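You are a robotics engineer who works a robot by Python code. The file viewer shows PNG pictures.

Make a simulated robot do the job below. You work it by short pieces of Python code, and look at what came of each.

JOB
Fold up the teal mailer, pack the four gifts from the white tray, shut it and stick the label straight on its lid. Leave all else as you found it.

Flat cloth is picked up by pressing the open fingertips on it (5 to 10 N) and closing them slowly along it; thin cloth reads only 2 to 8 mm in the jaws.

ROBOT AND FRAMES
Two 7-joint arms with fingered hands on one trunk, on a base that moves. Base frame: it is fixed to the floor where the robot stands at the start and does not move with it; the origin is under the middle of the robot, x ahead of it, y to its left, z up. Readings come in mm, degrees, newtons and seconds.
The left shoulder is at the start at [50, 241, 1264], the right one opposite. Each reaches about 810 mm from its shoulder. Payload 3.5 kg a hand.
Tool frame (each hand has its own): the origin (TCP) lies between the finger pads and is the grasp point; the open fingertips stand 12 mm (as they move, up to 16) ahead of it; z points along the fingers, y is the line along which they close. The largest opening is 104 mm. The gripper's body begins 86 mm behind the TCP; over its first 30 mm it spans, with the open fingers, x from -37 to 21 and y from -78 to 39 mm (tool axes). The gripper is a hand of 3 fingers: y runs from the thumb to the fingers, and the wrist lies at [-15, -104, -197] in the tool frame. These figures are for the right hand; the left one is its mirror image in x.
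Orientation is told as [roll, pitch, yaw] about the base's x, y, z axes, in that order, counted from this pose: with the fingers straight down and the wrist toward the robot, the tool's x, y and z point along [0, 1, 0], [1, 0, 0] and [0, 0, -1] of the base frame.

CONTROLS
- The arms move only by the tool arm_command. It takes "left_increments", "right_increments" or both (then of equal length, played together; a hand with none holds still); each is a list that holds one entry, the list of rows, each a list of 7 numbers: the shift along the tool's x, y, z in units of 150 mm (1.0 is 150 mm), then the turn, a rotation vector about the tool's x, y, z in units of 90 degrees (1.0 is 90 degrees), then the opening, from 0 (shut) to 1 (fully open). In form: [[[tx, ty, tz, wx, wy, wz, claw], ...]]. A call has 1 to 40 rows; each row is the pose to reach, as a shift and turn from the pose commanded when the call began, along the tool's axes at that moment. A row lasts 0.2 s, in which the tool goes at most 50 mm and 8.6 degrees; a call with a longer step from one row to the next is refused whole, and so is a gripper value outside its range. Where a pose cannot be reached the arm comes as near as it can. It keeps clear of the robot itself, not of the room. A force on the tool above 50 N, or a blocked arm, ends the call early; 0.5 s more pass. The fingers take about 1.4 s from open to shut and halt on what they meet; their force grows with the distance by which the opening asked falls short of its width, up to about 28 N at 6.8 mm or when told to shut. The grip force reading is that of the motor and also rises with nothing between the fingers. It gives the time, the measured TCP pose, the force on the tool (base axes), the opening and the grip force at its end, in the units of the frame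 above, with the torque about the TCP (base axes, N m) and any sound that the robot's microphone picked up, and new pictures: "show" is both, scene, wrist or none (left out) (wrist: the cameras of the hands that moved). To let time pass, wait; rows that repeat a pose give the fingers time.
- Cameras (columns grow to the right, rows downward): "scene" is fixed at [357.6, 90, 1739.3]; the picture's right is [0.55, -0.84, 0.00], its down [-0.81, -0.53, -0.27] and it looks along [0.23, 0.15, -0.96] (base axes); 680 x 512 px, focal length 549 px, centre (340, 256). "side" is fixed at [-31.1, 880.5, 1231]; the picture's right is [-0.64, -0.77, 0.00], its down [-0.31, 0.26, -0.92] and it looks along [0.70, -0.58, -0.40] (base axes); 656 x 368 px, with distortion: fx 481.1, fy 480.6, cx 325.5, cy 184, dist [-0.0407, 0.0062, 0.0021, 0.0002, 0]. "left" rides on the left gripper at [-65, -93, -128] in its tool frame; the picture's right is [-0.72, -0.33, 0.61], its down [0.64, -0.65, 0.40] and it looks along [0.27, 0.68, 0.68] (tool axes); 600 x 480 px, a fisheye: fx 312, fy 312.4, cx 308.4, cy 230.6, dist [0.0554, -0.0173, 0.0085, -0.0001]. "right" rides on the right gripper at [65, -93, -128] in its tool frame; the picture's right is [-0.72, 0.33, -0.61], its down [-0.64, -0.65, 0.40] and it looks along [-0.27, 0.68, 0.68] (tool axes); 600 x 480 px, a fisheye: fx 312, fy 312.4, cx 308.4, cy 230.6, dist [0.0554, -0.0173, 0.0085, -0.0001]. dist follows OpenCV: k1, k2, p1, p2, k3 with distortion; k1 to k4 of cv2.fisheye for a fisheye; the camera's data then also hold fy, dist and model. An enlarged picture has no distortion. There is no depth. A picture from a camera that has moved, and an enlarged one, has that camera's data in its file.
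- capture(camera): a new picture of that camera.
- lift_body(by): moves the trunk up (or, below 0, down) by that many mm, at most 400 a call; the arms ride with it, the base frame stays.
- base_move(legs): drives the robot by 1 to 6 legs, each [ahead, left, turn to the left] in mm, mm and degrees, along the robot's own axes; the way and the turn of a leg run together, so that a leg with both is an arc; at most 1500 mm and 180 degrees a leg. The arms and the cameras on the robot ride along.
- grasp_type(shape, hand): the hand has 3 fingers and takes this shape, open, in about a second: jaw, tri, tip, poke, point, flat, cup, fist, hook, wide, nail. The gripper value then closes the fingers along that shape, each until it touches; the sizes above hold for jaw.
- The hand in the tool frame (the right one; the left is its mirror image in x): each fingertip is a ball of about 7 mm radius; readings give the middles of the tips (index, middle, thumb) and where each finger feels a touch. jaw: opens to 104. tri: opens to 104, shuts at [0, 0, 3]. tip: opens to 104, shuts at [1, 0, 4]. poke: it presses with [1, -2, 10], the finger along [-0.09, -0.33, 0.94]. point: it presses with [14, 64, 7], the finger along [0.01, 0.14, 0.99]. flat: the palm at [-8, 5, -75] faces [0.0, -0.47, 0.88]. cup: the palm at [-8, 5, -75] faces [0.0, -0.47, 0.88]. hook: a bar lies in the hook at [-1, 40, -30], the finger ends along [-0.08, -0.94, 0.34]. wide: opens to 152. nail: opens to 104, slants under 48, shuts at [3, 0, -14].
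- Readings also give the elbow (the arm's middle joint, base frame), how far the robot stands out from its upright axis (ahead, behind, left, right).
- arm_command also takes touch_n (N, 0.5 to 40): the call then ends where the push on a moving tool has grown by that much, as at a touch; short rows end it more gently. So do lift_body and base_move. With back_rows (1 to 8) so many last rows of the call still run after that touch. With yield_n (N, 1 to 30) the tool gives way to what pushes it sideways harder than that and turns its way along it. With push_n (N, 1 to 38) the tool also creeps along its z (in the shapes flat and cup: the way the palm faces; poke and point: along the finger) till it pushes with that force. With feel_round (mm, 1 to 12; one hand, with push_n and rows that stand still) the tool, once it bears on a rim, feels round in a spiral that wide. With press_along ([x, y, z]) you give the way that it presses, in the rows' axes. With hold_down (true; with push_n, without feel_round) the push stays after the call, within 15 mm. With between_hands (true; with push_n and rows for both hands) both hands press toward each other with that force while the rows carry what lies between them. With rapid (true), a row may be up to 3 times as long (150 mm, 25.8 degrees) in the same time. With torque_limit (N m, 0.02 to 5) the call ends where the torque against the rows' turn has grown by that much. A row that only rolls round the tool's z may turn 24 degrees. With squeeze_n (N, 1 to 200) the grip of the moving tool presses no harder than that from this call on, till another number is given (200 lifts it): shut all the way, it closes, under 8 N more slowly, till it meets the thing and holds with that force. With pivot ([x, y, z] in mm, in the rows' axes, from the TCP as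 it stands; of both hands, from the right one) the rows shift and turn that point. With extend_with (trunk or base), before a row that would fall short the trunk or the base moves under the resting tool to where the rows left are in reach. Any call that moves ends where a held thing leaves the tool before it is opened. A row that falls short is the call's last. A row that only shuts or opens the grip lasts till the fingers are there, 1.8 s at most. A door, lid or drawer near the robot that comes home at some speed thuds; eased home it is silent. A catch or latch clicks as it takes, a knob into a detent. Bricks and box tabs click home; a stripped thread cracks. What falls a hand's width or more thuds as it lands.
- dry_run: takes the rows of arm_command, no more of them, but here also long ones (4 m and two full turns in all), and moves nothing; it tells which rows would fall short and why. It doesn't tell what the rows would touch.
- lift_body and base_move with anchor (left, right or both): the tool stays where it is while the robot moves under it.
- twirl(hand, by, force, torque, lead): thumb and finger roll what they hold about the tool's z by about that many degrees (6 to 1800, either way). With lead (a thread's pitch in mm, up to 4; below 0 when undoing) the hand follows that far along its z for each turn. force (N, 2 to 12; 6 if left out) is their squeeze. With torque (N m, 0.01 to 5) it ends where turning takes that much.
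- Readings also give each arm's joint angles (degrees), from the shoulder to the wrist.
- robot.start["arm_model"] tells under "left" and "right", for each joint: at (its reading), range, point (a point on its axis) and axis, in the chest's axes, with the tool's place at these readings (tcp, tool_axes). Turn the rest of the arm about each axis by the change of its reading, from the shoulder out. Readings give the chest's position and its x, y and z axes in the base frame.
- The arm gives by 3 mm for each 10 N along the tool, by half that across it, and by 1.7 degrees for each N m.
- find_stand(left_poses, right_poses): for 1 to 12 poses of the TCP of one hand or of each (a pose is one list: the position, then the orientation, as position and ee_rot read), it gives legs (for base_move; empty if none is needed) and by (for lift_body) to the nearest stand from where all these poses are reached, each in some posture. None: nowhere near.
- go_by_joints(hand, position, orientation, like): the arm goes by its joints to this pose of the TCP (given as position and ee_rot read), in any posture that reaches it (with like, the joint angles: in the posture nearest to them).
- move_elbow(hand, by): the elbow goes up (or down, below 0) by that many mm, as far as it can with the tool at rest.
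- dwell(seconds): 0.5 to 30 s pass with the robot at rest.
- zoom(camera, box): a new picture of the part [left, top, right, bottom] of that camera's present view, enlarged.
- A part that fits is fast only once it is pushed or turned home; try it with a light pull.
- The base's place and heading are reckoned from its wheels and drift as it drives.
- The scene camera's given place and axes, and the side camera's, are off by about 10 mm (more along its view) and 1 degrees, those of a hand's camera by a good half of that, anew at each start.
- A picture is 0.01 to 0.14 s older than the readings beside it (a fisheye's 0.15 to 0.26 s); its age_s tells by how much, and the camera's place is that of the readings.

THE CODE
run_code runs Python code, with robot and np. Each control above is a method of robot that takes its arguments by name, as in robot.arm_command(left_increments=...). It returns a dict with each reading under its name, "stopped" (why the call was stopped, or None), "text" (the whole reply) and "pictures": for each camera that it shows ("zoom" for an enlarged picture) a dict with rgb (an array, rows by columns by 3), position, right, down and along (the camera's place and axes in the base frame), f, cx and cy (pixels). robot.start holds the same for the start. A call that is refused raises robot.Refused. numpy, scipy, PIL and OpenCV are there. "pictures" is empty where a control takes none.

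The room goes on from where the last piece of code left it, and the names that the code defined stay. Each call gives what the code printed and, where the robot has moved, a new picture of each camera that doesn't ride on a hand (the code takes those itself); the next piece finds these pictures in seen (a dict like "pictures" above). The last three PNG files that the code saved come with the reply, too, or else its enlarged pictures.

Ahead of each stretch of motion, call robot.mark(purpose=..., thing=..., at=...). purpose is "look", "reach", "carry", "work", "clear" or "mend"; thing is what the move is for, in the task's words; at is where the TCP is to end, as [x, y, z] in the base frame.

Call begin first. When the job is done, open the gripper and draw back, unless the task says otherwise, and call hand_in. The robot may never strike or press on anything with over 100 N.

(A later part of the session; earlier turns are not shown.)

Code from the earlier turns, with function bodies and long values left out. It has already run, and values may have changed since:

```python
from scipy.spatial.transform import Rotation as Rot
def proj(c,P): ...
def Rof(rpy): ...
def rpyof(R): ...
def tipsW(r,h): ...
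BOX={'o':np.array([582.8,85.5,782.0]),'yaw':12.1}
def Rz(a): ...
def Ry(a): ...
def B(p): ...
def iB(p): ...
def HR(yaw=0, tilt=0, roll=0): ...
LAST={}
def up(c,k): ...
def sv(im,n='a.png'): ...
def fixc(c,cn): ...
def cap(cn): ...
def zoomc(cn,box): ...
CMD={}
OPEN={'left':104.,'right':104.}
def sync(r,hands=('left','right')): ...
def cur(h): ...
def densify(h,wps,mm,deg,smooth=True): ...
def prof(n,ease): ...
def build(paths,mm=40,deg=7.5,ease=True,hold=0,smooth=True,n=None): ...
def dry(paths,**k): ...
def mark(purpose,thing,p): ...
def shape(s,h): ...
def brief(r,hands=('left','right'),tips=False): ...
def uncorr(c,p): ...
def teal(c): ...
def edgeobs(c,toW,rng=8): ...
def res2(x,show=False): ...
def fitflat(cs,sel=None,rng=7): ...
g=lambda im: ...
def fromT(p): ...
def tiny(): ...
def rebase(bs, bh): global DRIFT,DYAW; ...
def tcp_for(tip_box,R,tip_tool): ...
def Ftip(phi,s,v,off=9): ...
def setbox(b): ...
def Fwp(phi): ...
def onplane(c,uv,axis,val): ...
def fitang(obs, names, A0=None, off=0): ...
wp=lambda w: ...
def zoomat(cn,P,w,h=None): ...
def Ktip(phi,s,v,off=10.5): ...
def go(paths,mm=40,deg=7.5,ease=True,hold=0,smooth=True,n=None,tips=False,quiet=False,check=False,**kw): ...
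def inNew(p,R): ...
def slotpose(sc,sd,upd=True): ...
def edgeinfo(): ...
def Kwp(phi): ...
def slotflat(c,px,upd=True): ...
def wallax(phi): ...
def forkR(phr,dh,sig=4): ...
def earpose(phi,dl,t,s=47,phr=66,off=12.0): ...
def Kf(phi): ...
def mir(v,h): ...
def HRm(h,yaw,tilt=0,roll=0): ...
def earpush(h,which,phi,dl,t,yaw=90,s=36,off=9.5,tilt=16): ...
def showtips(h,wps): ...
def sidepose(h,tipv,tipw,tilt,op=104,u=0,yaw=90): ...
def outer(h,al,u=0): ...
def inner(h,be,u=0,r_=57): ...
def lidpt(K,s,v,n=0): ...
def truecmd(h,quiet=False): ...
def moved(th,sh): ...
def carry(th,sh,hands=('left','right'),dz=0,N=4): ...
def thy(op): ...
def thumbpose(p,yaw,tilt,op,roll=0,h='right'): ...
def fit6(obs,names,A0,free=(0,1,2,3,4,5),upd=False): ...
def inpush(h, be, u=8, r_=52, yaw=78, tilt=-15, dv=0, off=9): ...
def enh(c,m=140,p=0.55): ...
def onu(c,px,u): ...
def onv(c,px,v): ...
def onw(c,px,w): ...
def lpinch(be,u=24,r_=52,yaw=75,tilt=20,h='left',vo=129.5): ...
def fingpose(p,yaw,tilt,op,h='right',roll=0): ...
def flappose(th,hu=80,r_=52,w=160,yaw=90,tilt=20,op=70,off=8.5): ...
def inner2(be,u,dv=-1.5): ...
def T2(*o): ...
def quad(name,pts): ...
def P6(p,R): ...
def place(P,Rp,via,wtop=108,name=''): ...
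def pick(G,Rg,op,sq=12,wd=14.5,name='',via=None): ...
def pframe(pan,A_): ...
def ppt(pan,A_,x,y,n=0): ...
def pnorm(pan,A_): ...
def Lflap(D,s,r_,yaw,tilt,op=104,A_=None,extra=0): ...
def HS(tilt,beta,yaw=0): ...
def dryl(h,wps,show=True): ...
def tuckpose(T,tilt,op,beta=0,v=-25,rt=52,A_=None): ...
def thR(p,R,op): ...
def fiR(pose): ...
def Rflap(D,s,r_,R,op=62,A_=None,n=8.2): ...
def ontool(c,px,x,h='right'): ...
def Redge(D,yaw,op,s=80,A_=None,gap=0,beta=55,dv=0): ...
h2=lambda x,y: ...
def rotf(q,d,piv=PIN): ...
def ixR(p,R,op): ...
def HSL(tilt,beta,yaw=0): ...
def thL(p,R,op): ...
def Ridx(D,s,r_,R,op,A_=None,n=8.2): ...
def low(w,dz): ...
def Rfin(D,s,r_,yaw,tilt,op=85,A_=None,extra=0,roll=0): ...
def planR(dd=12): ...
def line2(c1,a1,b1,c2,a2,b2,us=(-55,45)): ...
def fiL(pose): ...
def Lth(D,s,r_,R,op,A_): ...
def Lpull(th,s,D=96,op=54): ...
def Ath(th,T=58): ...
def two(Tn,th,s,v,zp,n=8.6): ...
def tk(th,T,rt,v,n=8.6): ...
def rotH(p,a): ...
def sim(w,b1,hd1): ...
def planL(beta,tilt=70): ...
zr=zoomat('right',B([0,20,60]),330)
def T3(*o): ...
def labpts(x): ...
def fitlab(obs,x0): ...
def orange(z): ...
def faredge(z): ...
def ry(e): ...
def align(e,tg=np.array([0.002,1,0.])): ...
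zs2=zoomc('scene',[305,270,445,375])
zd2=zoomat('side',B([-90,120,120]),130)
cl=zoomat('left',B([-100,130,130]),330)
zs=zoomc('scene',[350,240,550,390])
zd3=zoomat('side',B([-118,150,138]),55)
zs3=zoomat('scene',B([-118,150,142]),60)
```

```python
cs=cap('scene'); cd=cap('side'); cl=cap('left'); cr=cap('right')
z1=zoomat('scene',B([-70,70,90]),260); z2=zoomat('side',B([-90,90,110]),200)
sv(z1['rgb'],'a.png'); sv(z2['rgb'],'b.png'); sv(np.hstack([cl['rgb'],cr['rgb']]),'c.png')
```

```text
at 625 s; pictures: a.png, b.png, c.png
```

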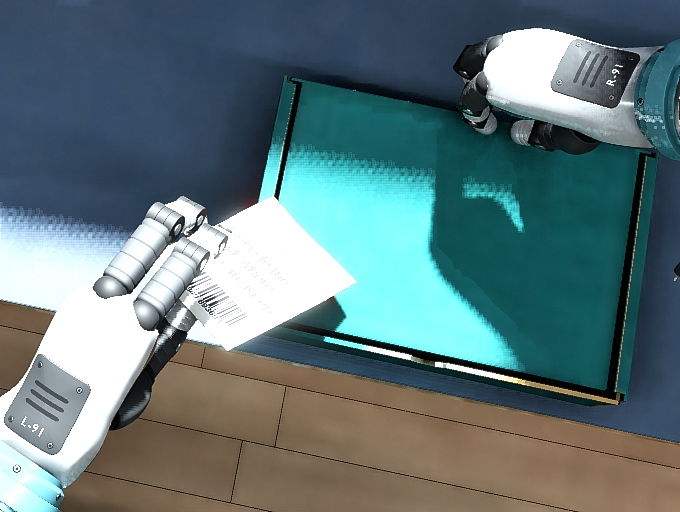

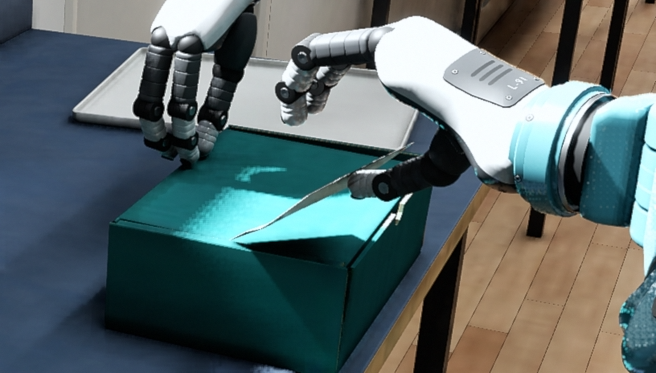

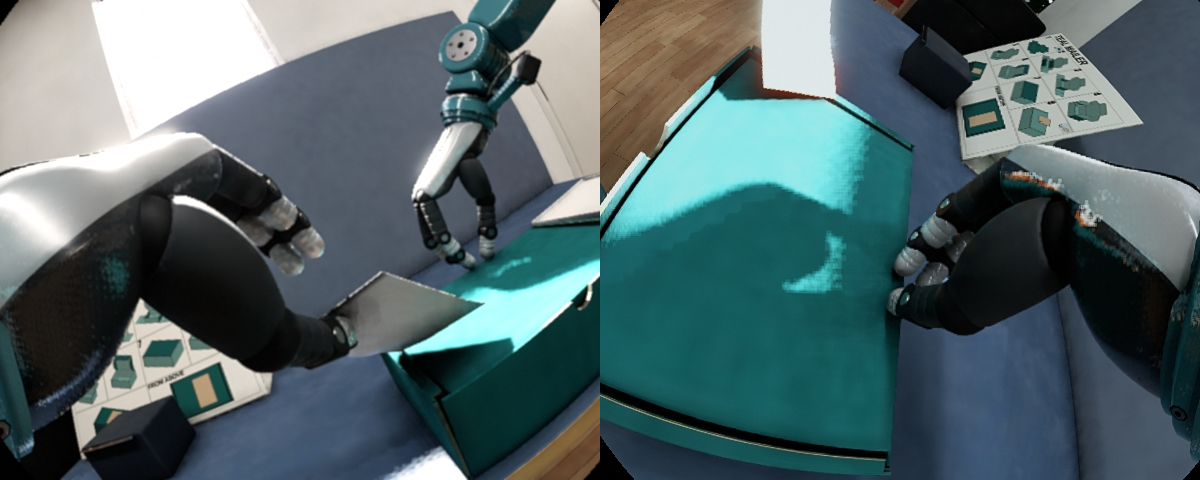

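```python
za=zoomat('left',B([-100,125,125]),170); zb=zoomat('side',B([-100,130,125]),110); zc=zoomat('scene',B([-95,120,125]),115)
sv(za['rgb'],'a.png'); sv(zb['rgb'],'b.png'); sv(zc['rgb'],'c.png')
r=LAST['r']; print(r['text'])
```

```text
clock: 625.1
left_position: [453.1, 135.7, 943.5]
left_ee_rot: [-20.4, -47.9, 15.7]
left_ft_force: [0.6, 0.4, 0.6]
left_moment: [0.0, -0.01, 0.0]
left_grip_width: 40.2
left_grasp_force: 0.1
left_shape: jaw
left_fingertips: [[-6.7, 27.0, 3.6], [10.2, 27.3, 3.7], [0.0, -27.4, 2.8]]
left_joint angles: [37.1, 52.2, -84.8, 135.3, 125.6, 63.2, -73.6]
left_elbow: [101.3, 405.2, 1031.1]
right_position: [644.5, 28.0, 869.9]
right_ee_rot: [-0.1, -3.0, 92.0]
right_ft_force: [-1.4, -0.6, 4.8]
right_still pressing with: 5
right_moment: [-0.06, 0.02, -0.04]
right_grip_width: 8.0
right_grasp_force: 0.0
right_shape: jaw
right_fingertips: [[5.6, 11.0, 3.7], [-10.9, 11.0, 3.9], [-0.3, -11.9, 2.5]]
right_touch: [-, -, [3.0, -14.3, 12.1]]
right_joint angles: [90.8, 27.3, -109.1, 73.1, 121.2, -34.2, -46.3]
right_elbow: [534.9, -310.2, 1167.2]
left joints allow a turn about the tool's z of: [130.0, -110.0]
trunk travel left (down, up): [-305.0, 449.0]
robot x, y, heading: [94.2, -88.2, 19.4]
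stands out: [599.0, 240.0, 524.0, 430.0]
chest position: [135.2, -74.2, 1211.7]
chest axes: [[0.9355, 0.3311, -0.1229], [-0.3337, 0.9427, 0.0001], [0.1159, 0.0409, 0.9924]]
stops so far: 1, the hardest at 50 N
at 625 s; pictures: a.png, b.png, c.png
```

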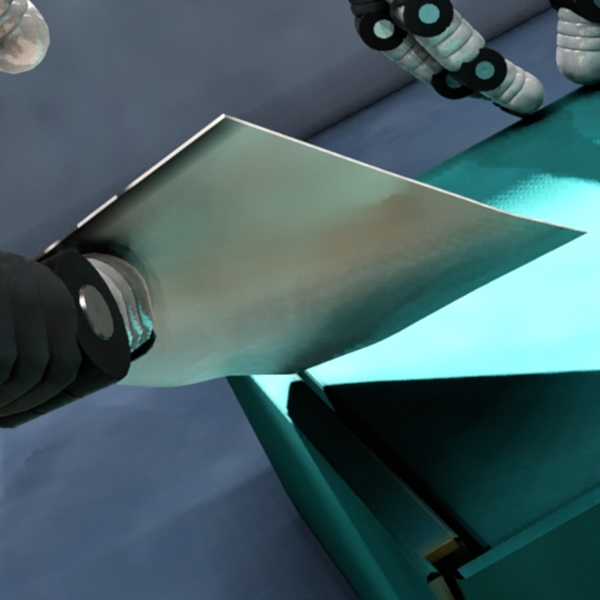

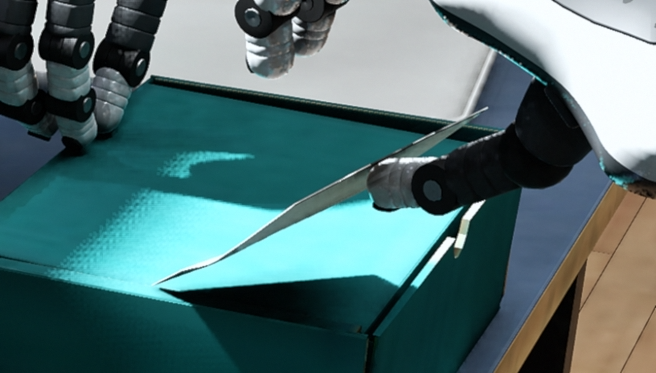

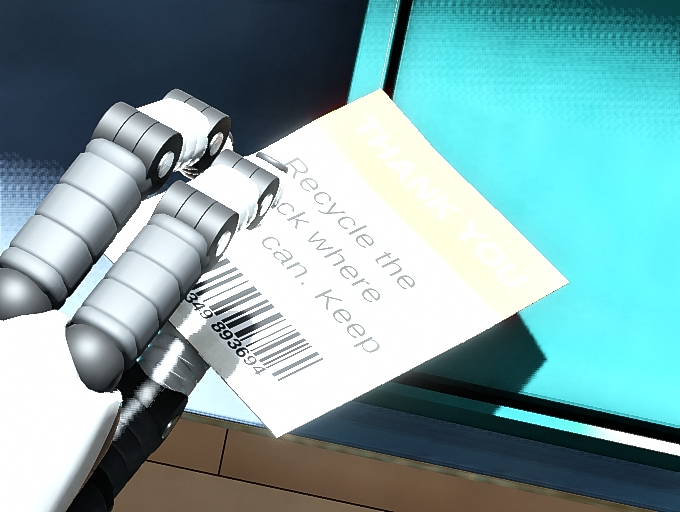

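```python
pL,RL=cur('left'); print(pL, rpyof(RL), OPEN)
mark('mend','label (pinch it again)',pL)
r=go({'left':[(pL,RL,0)]},n=5,hold=2,ease=False,squeeze_n=10,tips=True)
print(r['text'])
za=zoomat('left',B([-90,125,135]),200); zb=zoomat('side',B([-90,130,135]),130); zc=zoomat('scene',B([-85,120,135]),130)
sv(za['rgb'],'a.png'); sv(zb['rgb'],'b.png'); sv(zc['rgb'],'c.png')
```

```text
[-105.  150.  160.] [-20. -48.  -5.] {'left': 40.0, 'right': 8.0}
t 628.4 stopped: None
  left box [-106.8  150.4  160.6] rpy [-20.3 -47.9  -4.4] F [-0.2 -0.2 -0.9] M [ 9. -3.  0.] w 8.2 g 10.0 q [ 37.  52. -85. 135. 126.  63. -74.] elb [-344.  524.  248.]
    tips [-101.8  143.   166. ] [-95.2 158.8 162.9] [-109.9  149.4  158.1]
  extra {'left_mean force': [-0.09, -0.02, 0.1], 'left_touch': [[-5.9, 1.6, 2.1], [11.3, 2.3, 1.6], [-0.7, 1.5, 2.4]], 'right_mean force': [-0.44, -0.73, 5.1], 'right_still pressing with': 5, 'right_touch': [None, None, [4.0, -15.1, 11.6]], 'stops so far': '1, the hardest at 50 N'}
clock: 628.4
left_position: [453.0, 135.6, 943.6]
left_ee_rot: [-20.3, -47.9, 15.7]
left_ft_force: [-0.1, -0.2, -0.9]
left_mean force: [-0.09, -0.02, 0.1]
left_moment: [0.01, 0.0, 0.0]
left_grip_width: 8.2
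left_grasp_force: 10.0
left_shape: jaw
left_fingertips: [[-6.4, 7.7, 2.9], [11.0, 9.0, 2.9], [-1.3, -3.9, -0.1]]
left_touch: [[-5.9, 1.6, 2.1], [11.3, 2.3, 1.6], [-0.7, 1.5, 2.4]]
left_joint angles: [37.1, 52.1, -84.9, 135.3, 125.5, 63.3, -73.6]
left_elbow: [101.3, 405.2, 1031.1]
right_position: [646.0, 26.1, 871.6]
right_ee_rot: [-0.1, -3.1, 92.1]
right_ft_force: [0.2, -1.7, 6.0]
right_mean force: [-0.44, -0.73, 5.1]
right_still pressing with: 5
right_moment: [-0.15, 0.03, -0.01]
right_grip_width: 7.9
right_grasp_force: 0.0
right_shape: jaw
right_fingertips: [[5.6, 11.0, 3.7], [-10.9, 11.0, 3.9], [-0.3, -11.9, 2.5]]
right_touch: [-, -, [4.0, -15.1, 11.6]]
right_joint angles: [90.6, 27.4, -108.8, 73.0, 121.0, -34.3, -46.4]
right_elbow: [534.9, -310.2, 1167.2]
left joints allow a turn about the tool's z of: [130.0, -110.0]
trunk travel left (down, up): [-305.0, 449.0]
robot x, y, heading: [94.2, -88.2, 19.4]
stands out: [600.0, 240.0, 524.0, 430.0]
chest position: [135.3, -73.4, 1211.6]
chest axes: [[0.9356, 0.3311, -0.1228], [-0.3337, 0.9427, 0.0], [0.1158, 0.0409, 0.9924]]
stops so far: 1, the hardest at 50 N
at 628 s; pictures: scene, side, a.png, b.png, c.png
```

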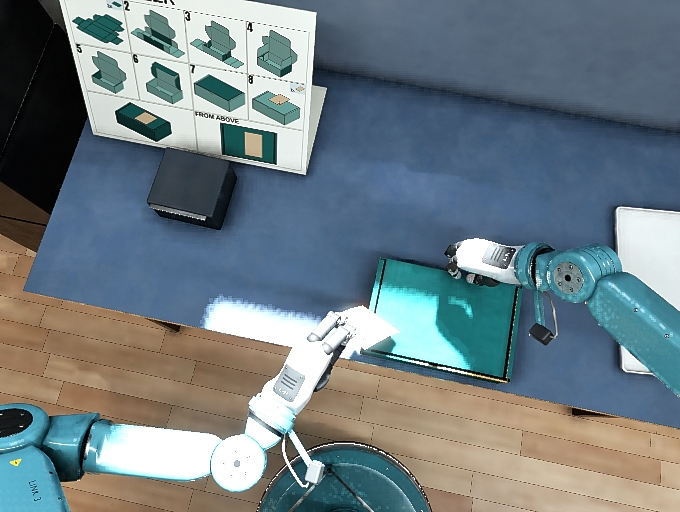

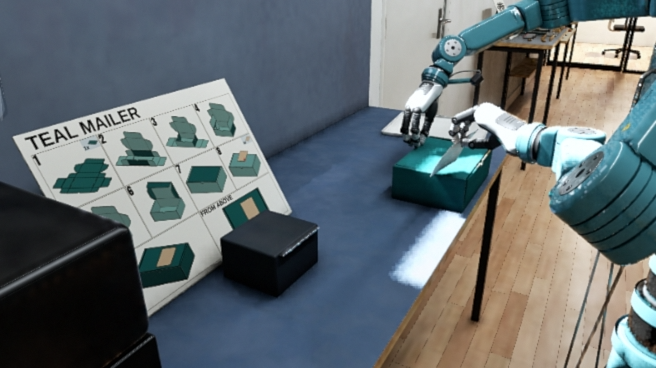

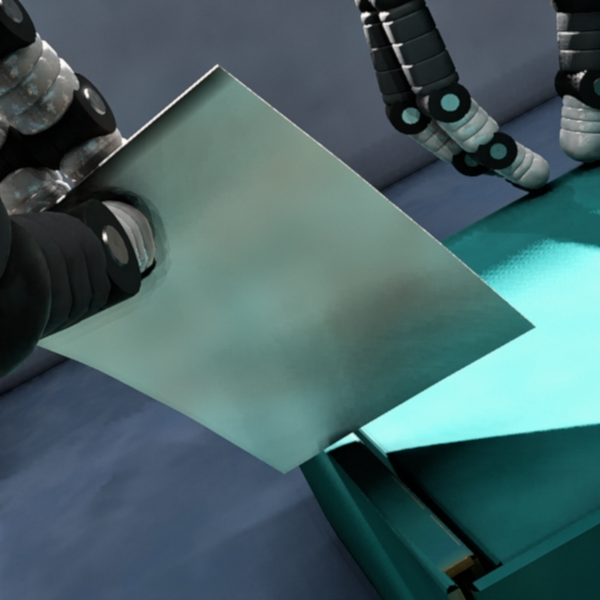

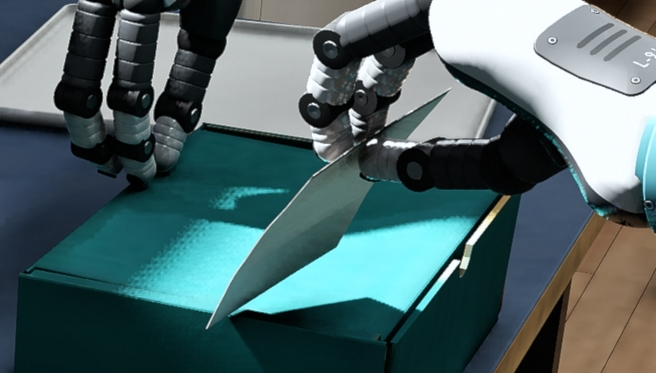

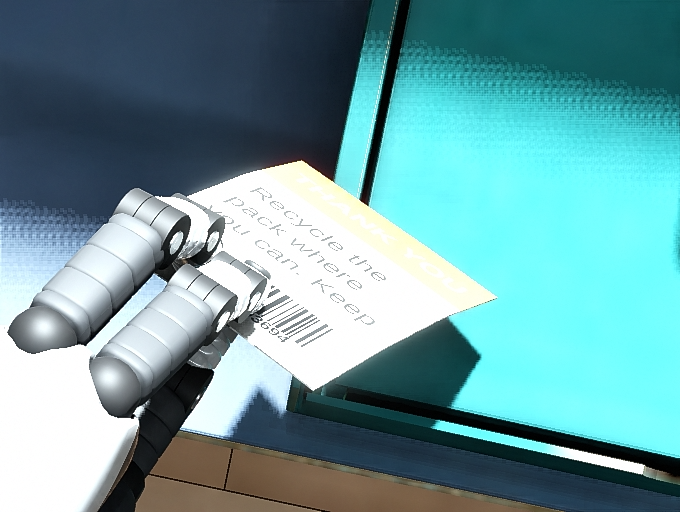

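```python
zs=zoomc('scene',[350,240,550,390]); sv(zs['rgb'],'a.png')
W=75
Q=quad('box',[(zs,(103,59)),(zs,(587,161)),(zs,(545,474))])
print('centre',(Q[0]+Q[2])/2)
print(robot.start['arm_model']['right'][4]['range'] if isinstance(robot.start['arm_model']['right'],list) else {k:(v if k!='joints' else [j['range'] for j in v]) for k,v in robot.start['arm_model']['right'].items()})
```

```text
box [[38.9, 126.5], [40.3, -111.6], [-110.9, -112.5]] sides [238.1, 151.2] dirs [-89.7, -179.6]
centre [-36.   7.  75.]
{'at': [20.99, -1.5, -30.88, 132.87, -12.94, -114.89, 23.24], 'range': [[-66.0, 170.0], [-23.0, 147.0], [-147.0, 147.0], [2.0, 144.0], [-164.0, 164.0], [-115.0, 115.0], [-172.0, 172.0]], 'point': [[20.0, -173.5, 0.0], [20.0, -240.5, 0.0], [52.4, -238.1, -84.4], [150.9, -217.9, -272.3], [204.3, -175.4, -208.2], [268.7, -107.6, -43.6], [305.4, -107.6, -84.6]], 'axis': [[0.0, -1.0, 0.0], [-0.9336, 0.0, -0.3582], [0.3581, 0.0262, -0.9333], [0.4872, -0.858, 0.1628], [0.3402, 0.3582, 0.8695], [0.2946, -0.9187, 0.2631], [0.6668, 0.0004, -0.7452]], 'slides': [False, False, False, False, False, False, False], 'tcp': [389.4, -92.4, -231.4], 'tool_axes': [[-0.0007, 1.0, 0.0], [0.9965, 0.0007, 0.0841], [0.0841, 0.0, -0.9965]]}
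at 628 s; pictures: a.png
```

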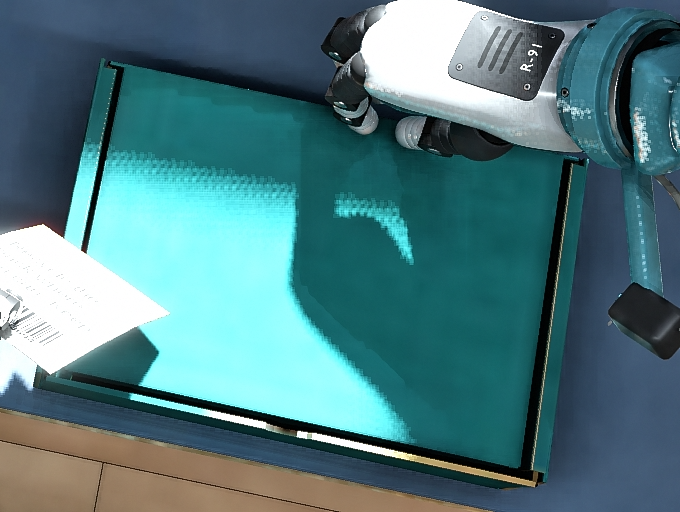

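```python
NR=T3((zb,(452,88)),(zc,(313,391))); FR=T3((zb,(338,246)),(zc,(498,298))); FL=T3((zb,(207,329)),(zc,(302,160)))
print(NR,FR,FL)
print(T3((za,(220,65)),(zc,(313,391))),T3((za,(535,327)),(zc,(498,298))),T3((za,(285,473)),(zc,(302,160))),T3((za,(40,341)),(zb,(305,185))))
NR,FR,FL=NR[0],FR[0],FL[0]
r=LAST['r']; pm=iB(r['left_position']); Rm=Rz(-BOX['yaw'])@Rof(r['left_ee_rot'])
for n_,q in (('NR',NR),('FR',FR),('FL',FL)): print(n_,((q-pm)@Rm).round(1))
e1=(FR-NR)/np.linalg.norm(FR-NR); e2=(FL-FR); e2-=e1*(e1@e2); e2/=np.linalg.norm(e2); n=np.cross(e1,e2)
RLab=np.array([e1,e2,n]).T; LT=Rm.T@RLab; print('label axes in tool',LT.round(3))
def handfor(slope,yaw=0): return Rz(yaw)@Ry(slope)@LT.T
for s in (20,30,40):
    R=handfor(s); print(s,rpyof(R),'z',R[:,2].round(2))
    dryl('left',[((-100,150,185),R,0)]); dryl('left',[((-45,-16,105),R,0)])
```

```text
(array([-128.8,  121.2,  180.6]), [0.2, 0.2]) (array([-79.5,  71.2,  91.2]), [0.4, 0.4]) (array([-47.5, 137.8,  71.3]), [0.4, 0.4])
(array([-128.4,  121.9,  180.6]), [0.8, 0.8]) (array([-78.7,  72.2,  91.1]), [1.1, 1.1]) (array([-47.7, 138.1,  73.7]), [0.3, 0.3]) (array([-92.2, 173.8, 148.3]), [3.1, 3.1])
NR [-38.6   1.6 -15.6]
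FR [-47.4 -29.2  93.5]
FL [ 28.7 -26.  100.7]
label axes in tool [[-0.1  1.  -0.1]
 [-0.3  0.   1. ]
 [ 1.   0.1  0.3]]
20 [-24.5 -85.1  29.9] z [ 1.   0.1 -0.1]
1 every row is in reach
1 left hand would fall short: row 1 (row 1: the arm would meet the robot's body; short by 9.0 mm and 2.0 degrees; the last pose is in reach with the trunk moved by -50.0 mm; with extend_with the robot looks for a place from which th
30 [ -4.2 -75.5   9.8] z [ 1.   0.1 -0.2]
1 every row is in reach
1 every row is in reach
40 [ -0.1 -65.6   5.9] z [ 0.9  0.1 -0.4]
1 every row is in reach
1 every row is in reach
at 628 s; pictures: scene, side
```

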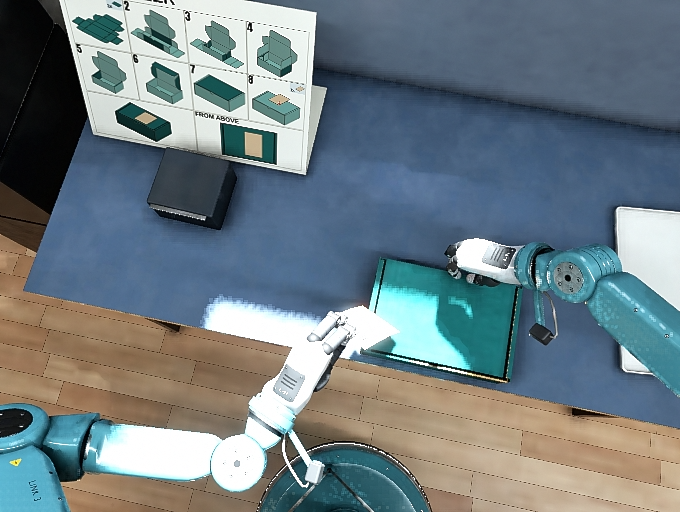

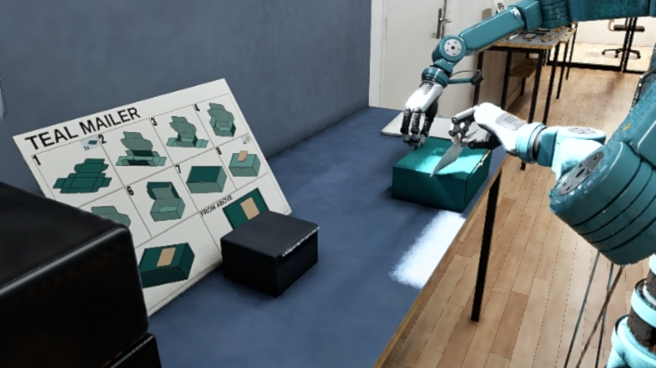

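```python
CMD['right']=truecmd('right')
pR,RR=cur('right'); pL,RL=cur('left')
Rpush=HR(96.7,0)
wr=[(pR+np.array([-6,2,24]),RR,12),((-60,0,122),HR(86,1),45),((-135,6,108),Rpush,70),((-141,6,62),Rpush,70)]
Rw=handfor(35)
wl=[(pL+np.array([0,3,16]),RL,0),((-100,155,188),Rw,0)]
dryl('right',wr+[((-81,6,62),Rpush,70),((-100,6,110),Rpush,60),((60,-16,87),HR(72,0),8)]); dryl('left',wl)
mark('mend','teal mailer (push it back from the table edge)',(-141,6,62))
r=go({'left':wl,'right':wr},mm=28,deg=6,check=True,tips=True)
z2=zoomat('side',B([-90,60,100]),220); z1=zoomat('scene',B([-70,50,90]),260)
sv(z1['rgb'],'a.png'); sv(z2['rgb'],'b.png'); sv(cap('right')['rgb'],'c.png')
```

```text
right 7 res 0.3 true cmd [ 36.6 -17.5  84.2] [-0. -3. 72.]
7 every row is in reach
2 every row is in reach
t 630.9 stopped: None
  left box [-101.   155.2  187.3] rpy [ -1.4 -70.7   7.1] F [-0.3  0.1 -0.1] M [  3. -22.  10.] w 6.1 g 10.4 q [ 30.  30. -86. 120.  97.  93. -92.] elb [-343.  425.  173.]
    tips [-95.3 149.6 192.7] [-96.9 166.6 194.1] [-100.4  153.5  183.2]
  right box [-142.2    7.8   60.1] rpy [-0.2  0.2 96.8] F [ 0.2  0.7 -0.4] M [ 20.  25. -20.] w 69.4 g 0.0 q [  95.   32. -121.  106.  104.  -27.  -40.] elb [-193. -321.  404.]
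    tips [-152.8   48.8   55.8] [-136.    49.7   56.9] [-137.2  -35.3   57.7]
  extra {'left_touch': [[-6.2, 1.7, 1.4], [11.3, 3.5, 2.0], [-1.1, 2.1, 3.0]], 'stops so far': '1, the hardest at 50 N'}
at 631 s; pictures: scene, side, a.png, b.png, c.png
```

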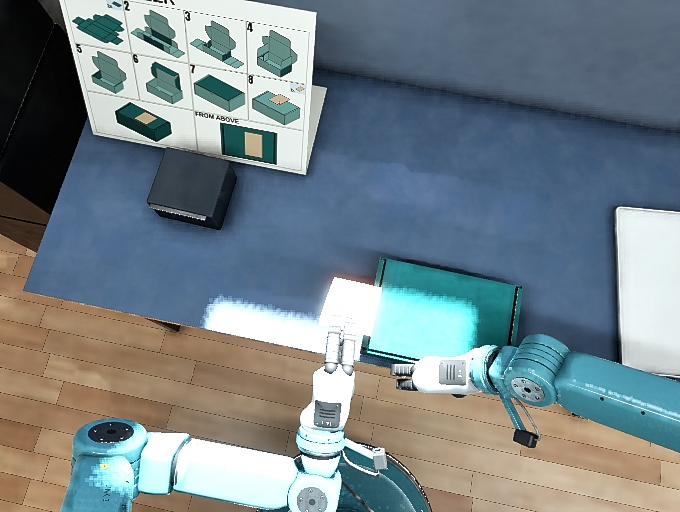

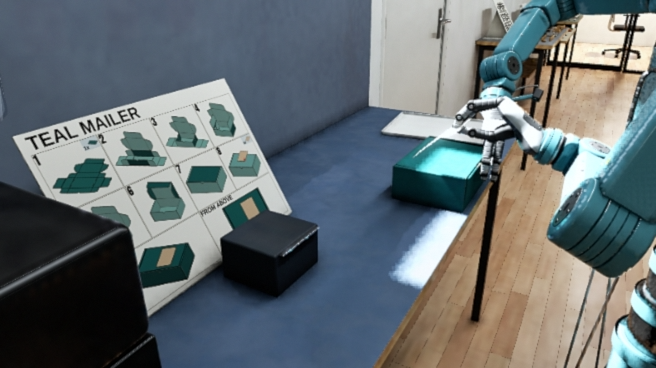

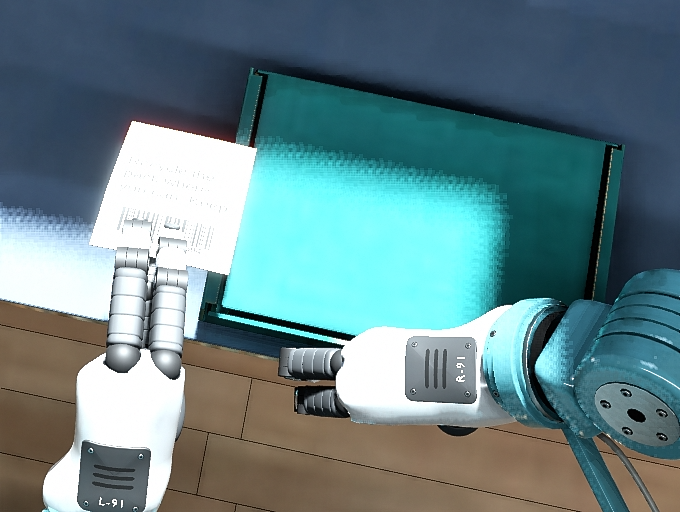

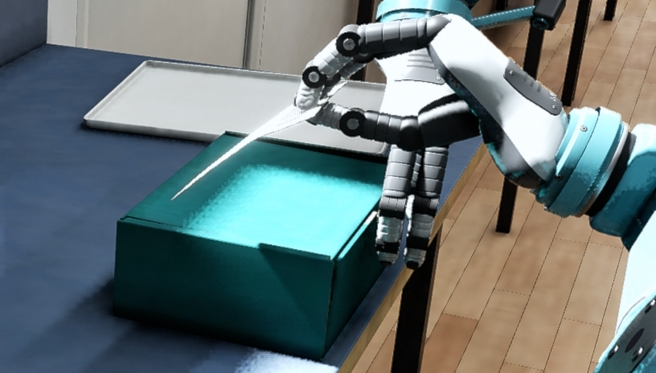

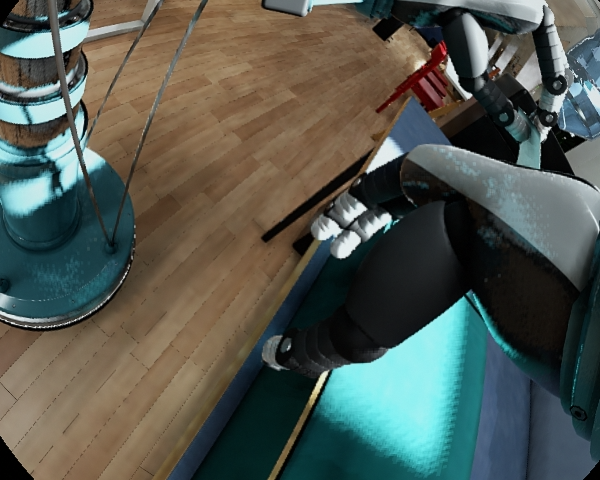

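```python
mark('mend','teal mailer (push it back from the table edge)',(-80,5,63))
r=go({'right':[((-80,5,63),Rpush,70)]},mm=9,check=True,tips=True)
zs=zoomc('scene',[350,215,550,365]); sv(zs['rgb'],'a.png'); z2=zoomat('side',B([-40,40,80]),200); sv(z2['rgb'],'b.png')
```

```text
t 633.1 stopped: None
  right box [-79.5   5.4  62.6] rpy [-0.1  0.2 96.8] F [-1.  -0.9  0.5] M [  9.  -3. -20.] w 71.5 g 0.1 q [  91.   30. -113.   92.  116.  -37.  -55.] elb [-187. -311.  384.]
    tips [-90.1  46.4  58.3] [-73.8  48.5  58.7] [-74.1 -38.   59.3]
  extra {'left_touch': [[-4.9, 1.9, 1.9], [11.4, 2.6, 1.8], [-1.1, 1.6, 2.6]], 'right_touch': [None, [-20.0, 53.3, -10.3], [-6.4, -46.1, -8.1]], 'stops so far': '1, the hardest at 50 N'}
at 633 s; pictures: scene, side, a.png, b.png
```

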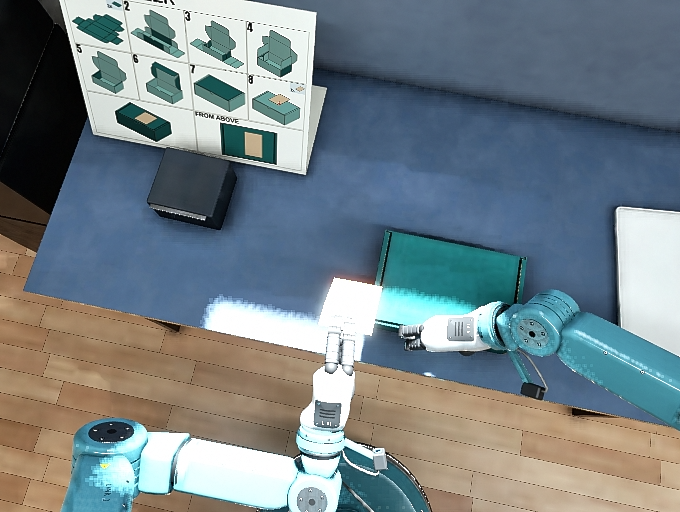

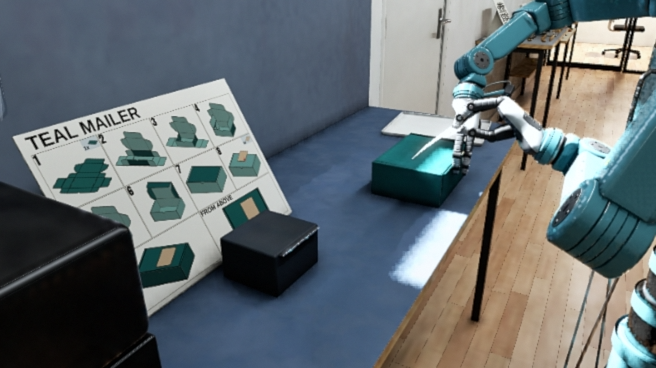

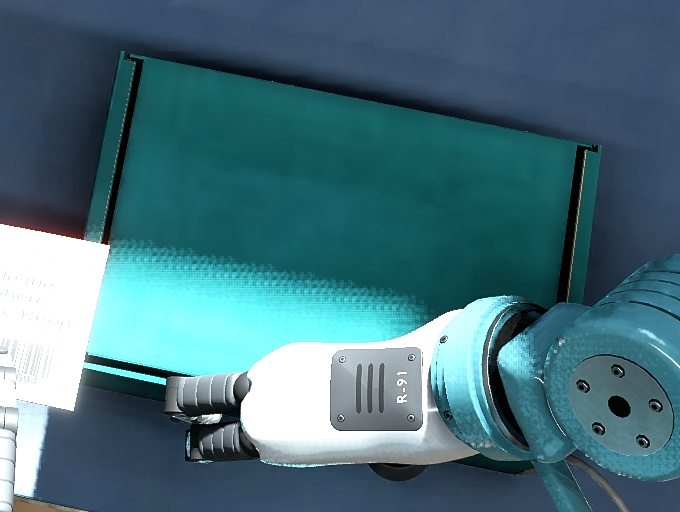

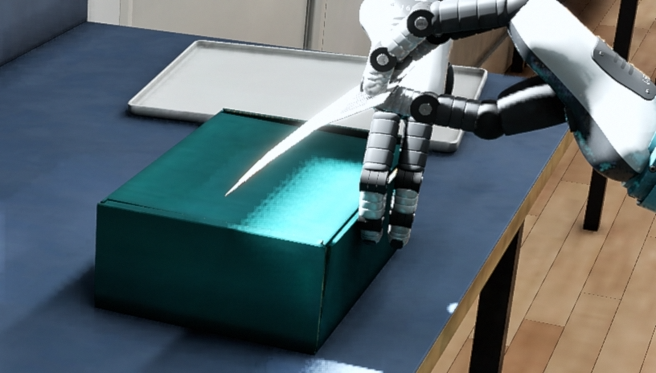

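```python
W=75
Q=quad('outer',[(zs,(122,51)),(zs,(602,145))])
zA=zoomc('scene',[365,220,425,265]); zB=zoomc('scene',[485,240,545,285]); zC=zoomc('scene',[310,265,410,340])
sv(np.hstack([enh(zA['rgb']) if False else zA['rgb'],zB['rgb']]),'a.png'); sv(zC['rgb'],'b.png')
zl=zoomat('left',B([-55,155,160]),230); zd=zoomat('side',B([-55,155,160]),110)
sv(np.hstack([zl['rgb'],np.pad(zd['rgb'],((0,600-zd['rgb'].shape[0]),(0,0),(0,0)))]),'c.png'); print(zl['rgb'].shape,zd['rgb'].shape,zA['rgb'].shape)
```

```text
outer [[88.0, 127.0], [92.2, -112.0]] sides [239.0] dirs [-89.0]
(600, 600, 3) (373, 656, 3) (512, 680, 3)
at 633 s; pictures: a.png, b.png, c.png
```

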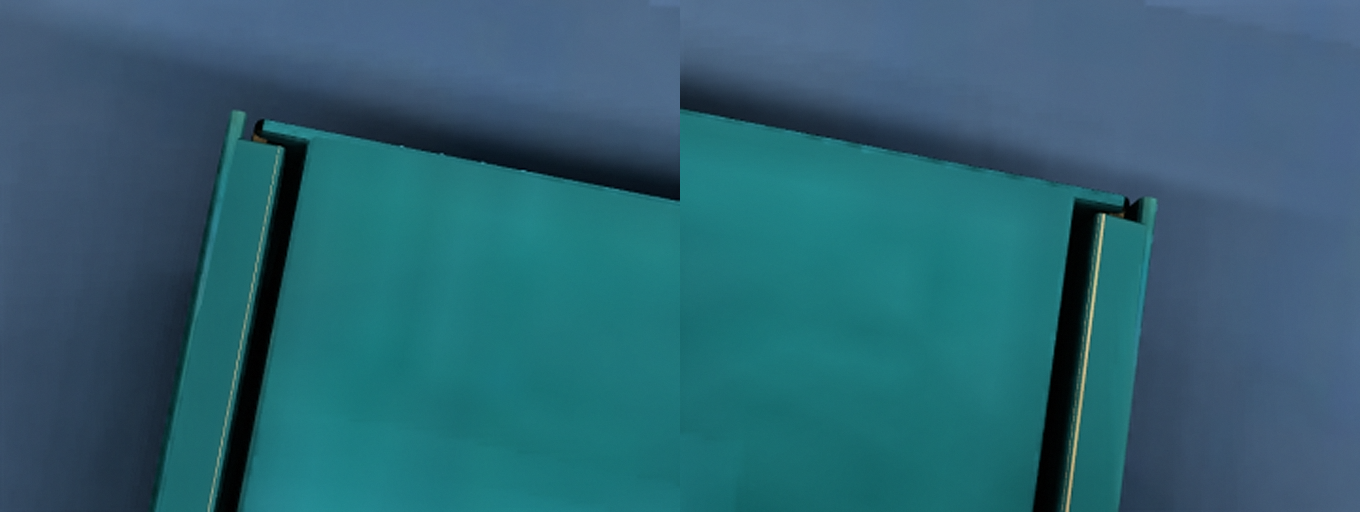

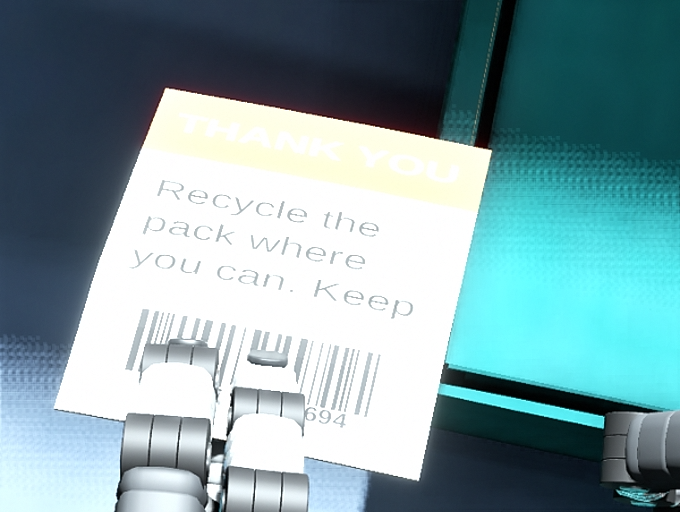

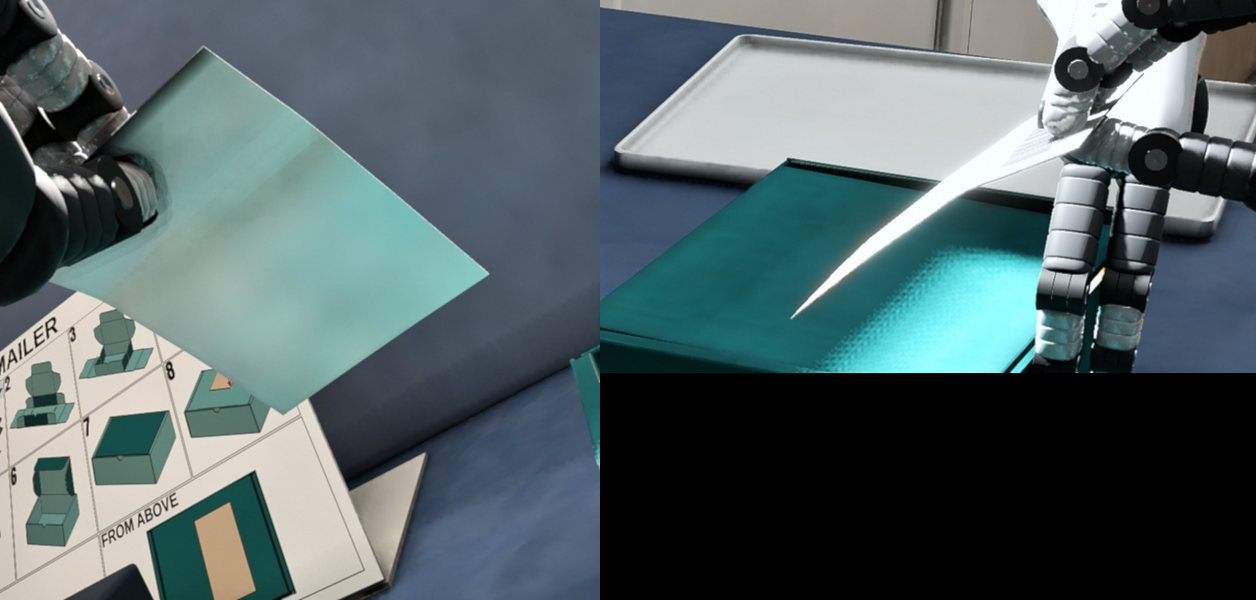

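```python
W=74
Qb=quad('back',[(zA,(265,120)),(zB,(446,197))]); Ql=quad('lid back',[(zA,(308,140)),(zB,(393,199))])
print('lid left edge',onw(zA,(308,140),74).round(1),onw(zC,(488,165),71.5).round(1),' right',onw(zB,(393,199),74).round(1),onw(zB,(356,511),73).round(1))
print('lid front',onw(zC,(448,366),70.5).round(1),onw(zC,(680,413),70.5).round(1),'front wall',onw(zC,(442,390),74.5).round(1))
FL=T3((zC,(165,88)),(zl,(284,414))); FR=T3((zC,(492,150)),(zl,(489,274))); NR=T3((zC,(419,481)),(zl,(204,46))); NL=T3((zC,(54,408)),(zl,(50,284)))
print(FL,FR,NR,NL,T3((zC,(165,88)),(zd,(190,319))))
FL,FR,NR,NL=FL[0],FR[0],NR[0],NL[0]
print('far',ry(FL-FR),'near',ry(NL-NR)); e=(FL+FR-NL-NR)/2; print('axis',e,np.linalg.norm(e),np.degrees(np.arctan2(e[1],e[0])),np.degrees(np.arcsin(-e[2]/np.linalg.norm(e))))
r=LAST['r']; pm=iB(r['left_position']); print(pm,(FL+FR)/2-pm,(NL+NR)/2-pm,cur('left')[0])
```

```text
back [[87.9, 122.6], [91.7, -107.9]] sides [230.5] dirs [-89.1]
lid back [[86.3, 115.7], [89.7, -100.3]] sides [216.1] dirs [-89.1]
lid left edge [ 86.3 115.7  74. ] [-13.3 113.   71.5]  right [  89.7 -100.3   74. ] [  42.  -101.7   73. ]
lid front [-63.3 112.4  70.5] [-62.1  56.3  70.5] front wall [-69.9 112.8  74.5]
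(array([-23.1, 189.6, 121.9]), [0.7, 0.7]) (array([-22.1, 114.5, 125.6]), [0.4, 0.4]) (array([-109.3,  117.1,  196.2]), [0.8, 0.8]) (array([-105.7,  189.4,  179.4]), [5.2, 5.2]) (array([-23.4, 190.4, 121. ]), [0.1, 0.1])
far len 75.2 roll -2.8 yaw 0.8 near len 74.3 roll -13.1 yaw -2.9
axis [ 84.9  -1.2 -64. ] 106.3571929866523 -0.8097804169108852 37.028770113511776
[-101.1  154.9  187.4] [ 78.5  -2.8 -63.6] [-6.4 -1.6  0.4] [-100.  155.  188.]
at 633 s; pictures: none, as the robot has not moved
```

```python
LY=1.2; LC=np.array([13.5,5.9,72.3]); eu=Rz(LY)@np.array([1,0,0.]); ev=Rz(LY)@np.array([0,1,0.])
TGT=LC-19.7*ev; FE=TGT+57*eu; FE[2]=73.6; print(TGT,FE)
Rrub=Ry(-1.3)@HR(80,1)
pR,RR=cur('right'); pL,RL=cur('left')
wr=[(pR+np.array([-6,0,12]),RR,70),(pR+np.array([-3,-8,46]),RR,62),((-10,-75,118),HR(88,0.5),30),((50,-125,112),Rrub,8)]
Rc=align(FL-FR,ev); RL2=Rc@RL; off=Rc@((FL+FR)/2-pm); bias=pm-pL
ph=FE+np.array([0,0,11])-off-bias*0.5; print('hover',ph,rpyof(RL2),off)
dryl('right',wr+[((53,-13,86),Rrub,8),((53,20,86),Rrub,8)])
wl=[((pL+ph)/2+np.array([0,0,8]),Rot.from_rotvec(Rot.from_matrix(Rc).as_rotvec()*.6).as_matrix()@RL,0),(ph,RL2,0)]
dryl('left',wl+[(FE+np.array([-96.5,-1,27]),RL2,0),(FE+np.array([-96,-1,27]),Ry(36)@RL2,0)])
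mark('reach','label (right fingertips wait to press it)',(50,-125,112))
r=go({'right':wr},mm=32,deg=6,check=True,tips=True)
mark('carry','label',ph)
r=go({'left':wl},mm=22,deg=5,check=True,hold=3,tips=True)
def looklab():
    global zs,zd,zr,zl
    zs=zoomc('scene',[375,222,535,342]); zd=zoomat('side',B([25,-13,95]),100); zr=zoomat('right',B([25,-13,95]),300); zl=zoomat('left',B([25,-13,95]),230)
    sv(zs['rgb'],'a.png'); sv(zd['rgb'],'b.png'); sv(np.hstack([zl['rgb'],zr['rgb']]),'c.png')
looklab()
```

```text
[ 13.9 -13.8  72.3] [ 70.9 -12.6  73.6]
hover [ -7.  -13.4 148.7] [  6.8 -70.7  -0.2] [ 78.4   0.9 -63.8]
6 every row is in reach
4 every row is in reach
t 635.4 stopped: None
  right box [  47.4 -123.4  112.4] rpy [-1.  -1.4 80.2] F [-0.2 -0.2  0.1] M [-13.  -6.  30.] w 11.9 g 0.1 q [  90.   36. -103.   66.  129.  -52.  -70.] elb [-207. -339.  389.]
    tips [  43.3 -112.3  108.7] [  60.4 -115.4  110.2] [  46.  -132.6  109.6]
  extra {'left_touch': [[-4.3, 1.3, 1.5], [11.6, 1.7, 1.9], [-1.2, 2.2, 2.2]], 'stops so far': '1, the hardest at 50 N'}
t 638.3 stopped: None
  left box [ -7.8 -13.4 150.8] rpy [  6.1 -70.9   0.5] F [ 0.4  0.7 -0.4] M [3. 9. 0.] w 4.5 g 10.0 q [ 41.  -5. -87.  73. 106.  90. -83.] elb [-285.  244.  180.]
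    tips [ -2.3 -17.8 156.4] [ -3.9  -2.2 158.1] [ -7.3 -14.9 146.6]
  extra {'left_mean force': [0.3, -0.03, -0.03], 'left_touch': [[-4.3, 2.2, 2.4], [10.9, 1.5, 2.1], [-1.4, 2.3, 2.7]], 'right_mean force': [-0.19, 0.08, -0.15], 'stops so far': '1, the hardest at 50 N'}
at 638 s; pictures: scene, side, a.png, b.png, c.png
```

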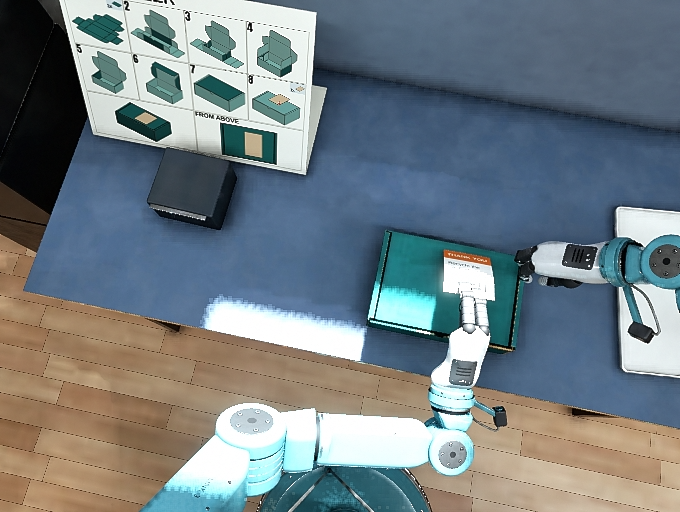

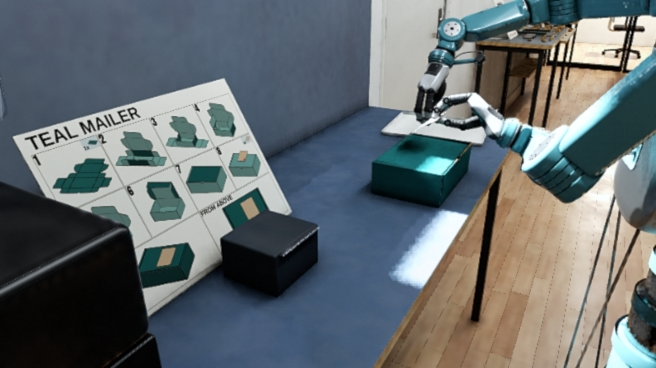

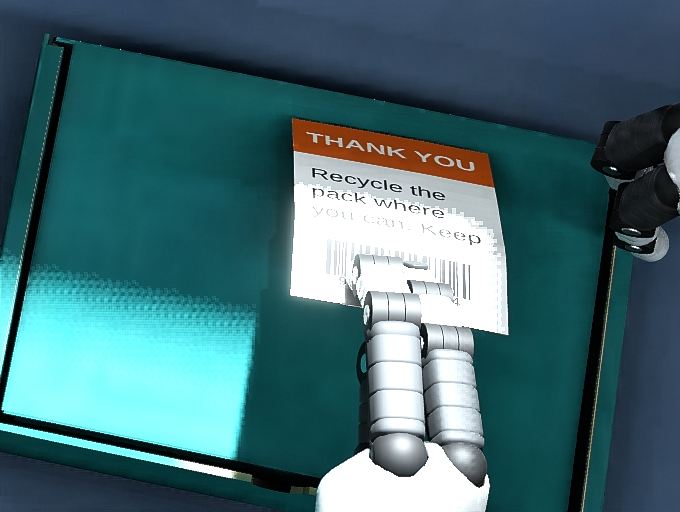

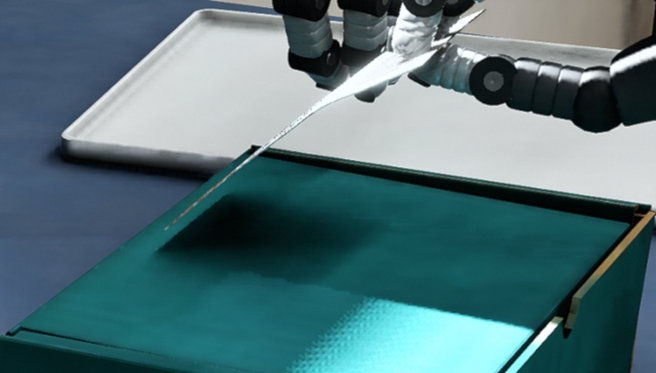

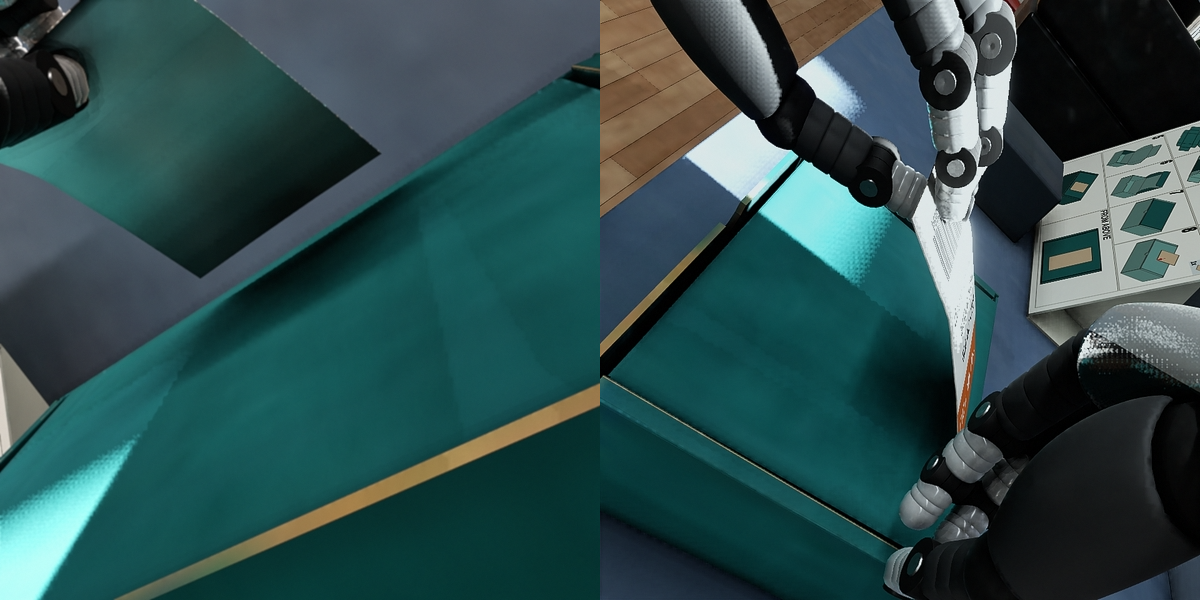

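```python
FL=T3((zs,(292,117)),(zl,(201,277))); FR=T3((zs,(488,153)),(zl,(381,154))); FL2=T3((zs,(292,117)),(zd,(165,231)))
print(FL,FR,FL2)
print('far',ry(FL[0]-FR[0]),'mid',(FL[0]+FR[0])/2,'target',FE)
print(T3((zs,(508,334)),(zd,(487,8))),T3((zs,(291,295)),(zd,(447,45))))
print(faredge(zs))
a=np.array([onw(zs,(56,37),74),onw(zs,(600,143),74)]); print(a.round(1),np.degrees(np.arctan2(106,544)))
a=np.array([onw(zs,(72,46),74),onw(zs,(2,411),70.5)]); print(a.round(1))
print(proj(zs,B(FE+38*ev+[0,0,11])),proj(zs,B(FE-38*ev+[0,0,11])))
```

```text
(array([72. , 26.7, 86.5]), [0.5, 0.5]) (array([ 73.8, -49.2,  87.3]), [0.1, 0.1]) (array([71.9, 26.8, 84.2]), [0.5, 0.5])
far len 75.9 roll -0.6 yaw 1.4 mid [ 72.9 -11.3  86.9] target [ 70.9 -12.6  73.6]
(array([-13.4, -50.8, 158.2]), [0.5, 0.5]) (array([-20.7,  25.5, 165.2]), [3.0, 3.0])
(10.3, 293, 492, 135.6)
[[ 87.9 122.9  74. ]
 [ 91.9 -94.1  74. ]] 11.026091585412612
[[ 85.6 116.   74. ]
 [-63.1 113.1  70.5]]
[[294.8 123.1]] [[489.2 160.7]]
at 638 s; pictures: none, as the robot has not moved
```

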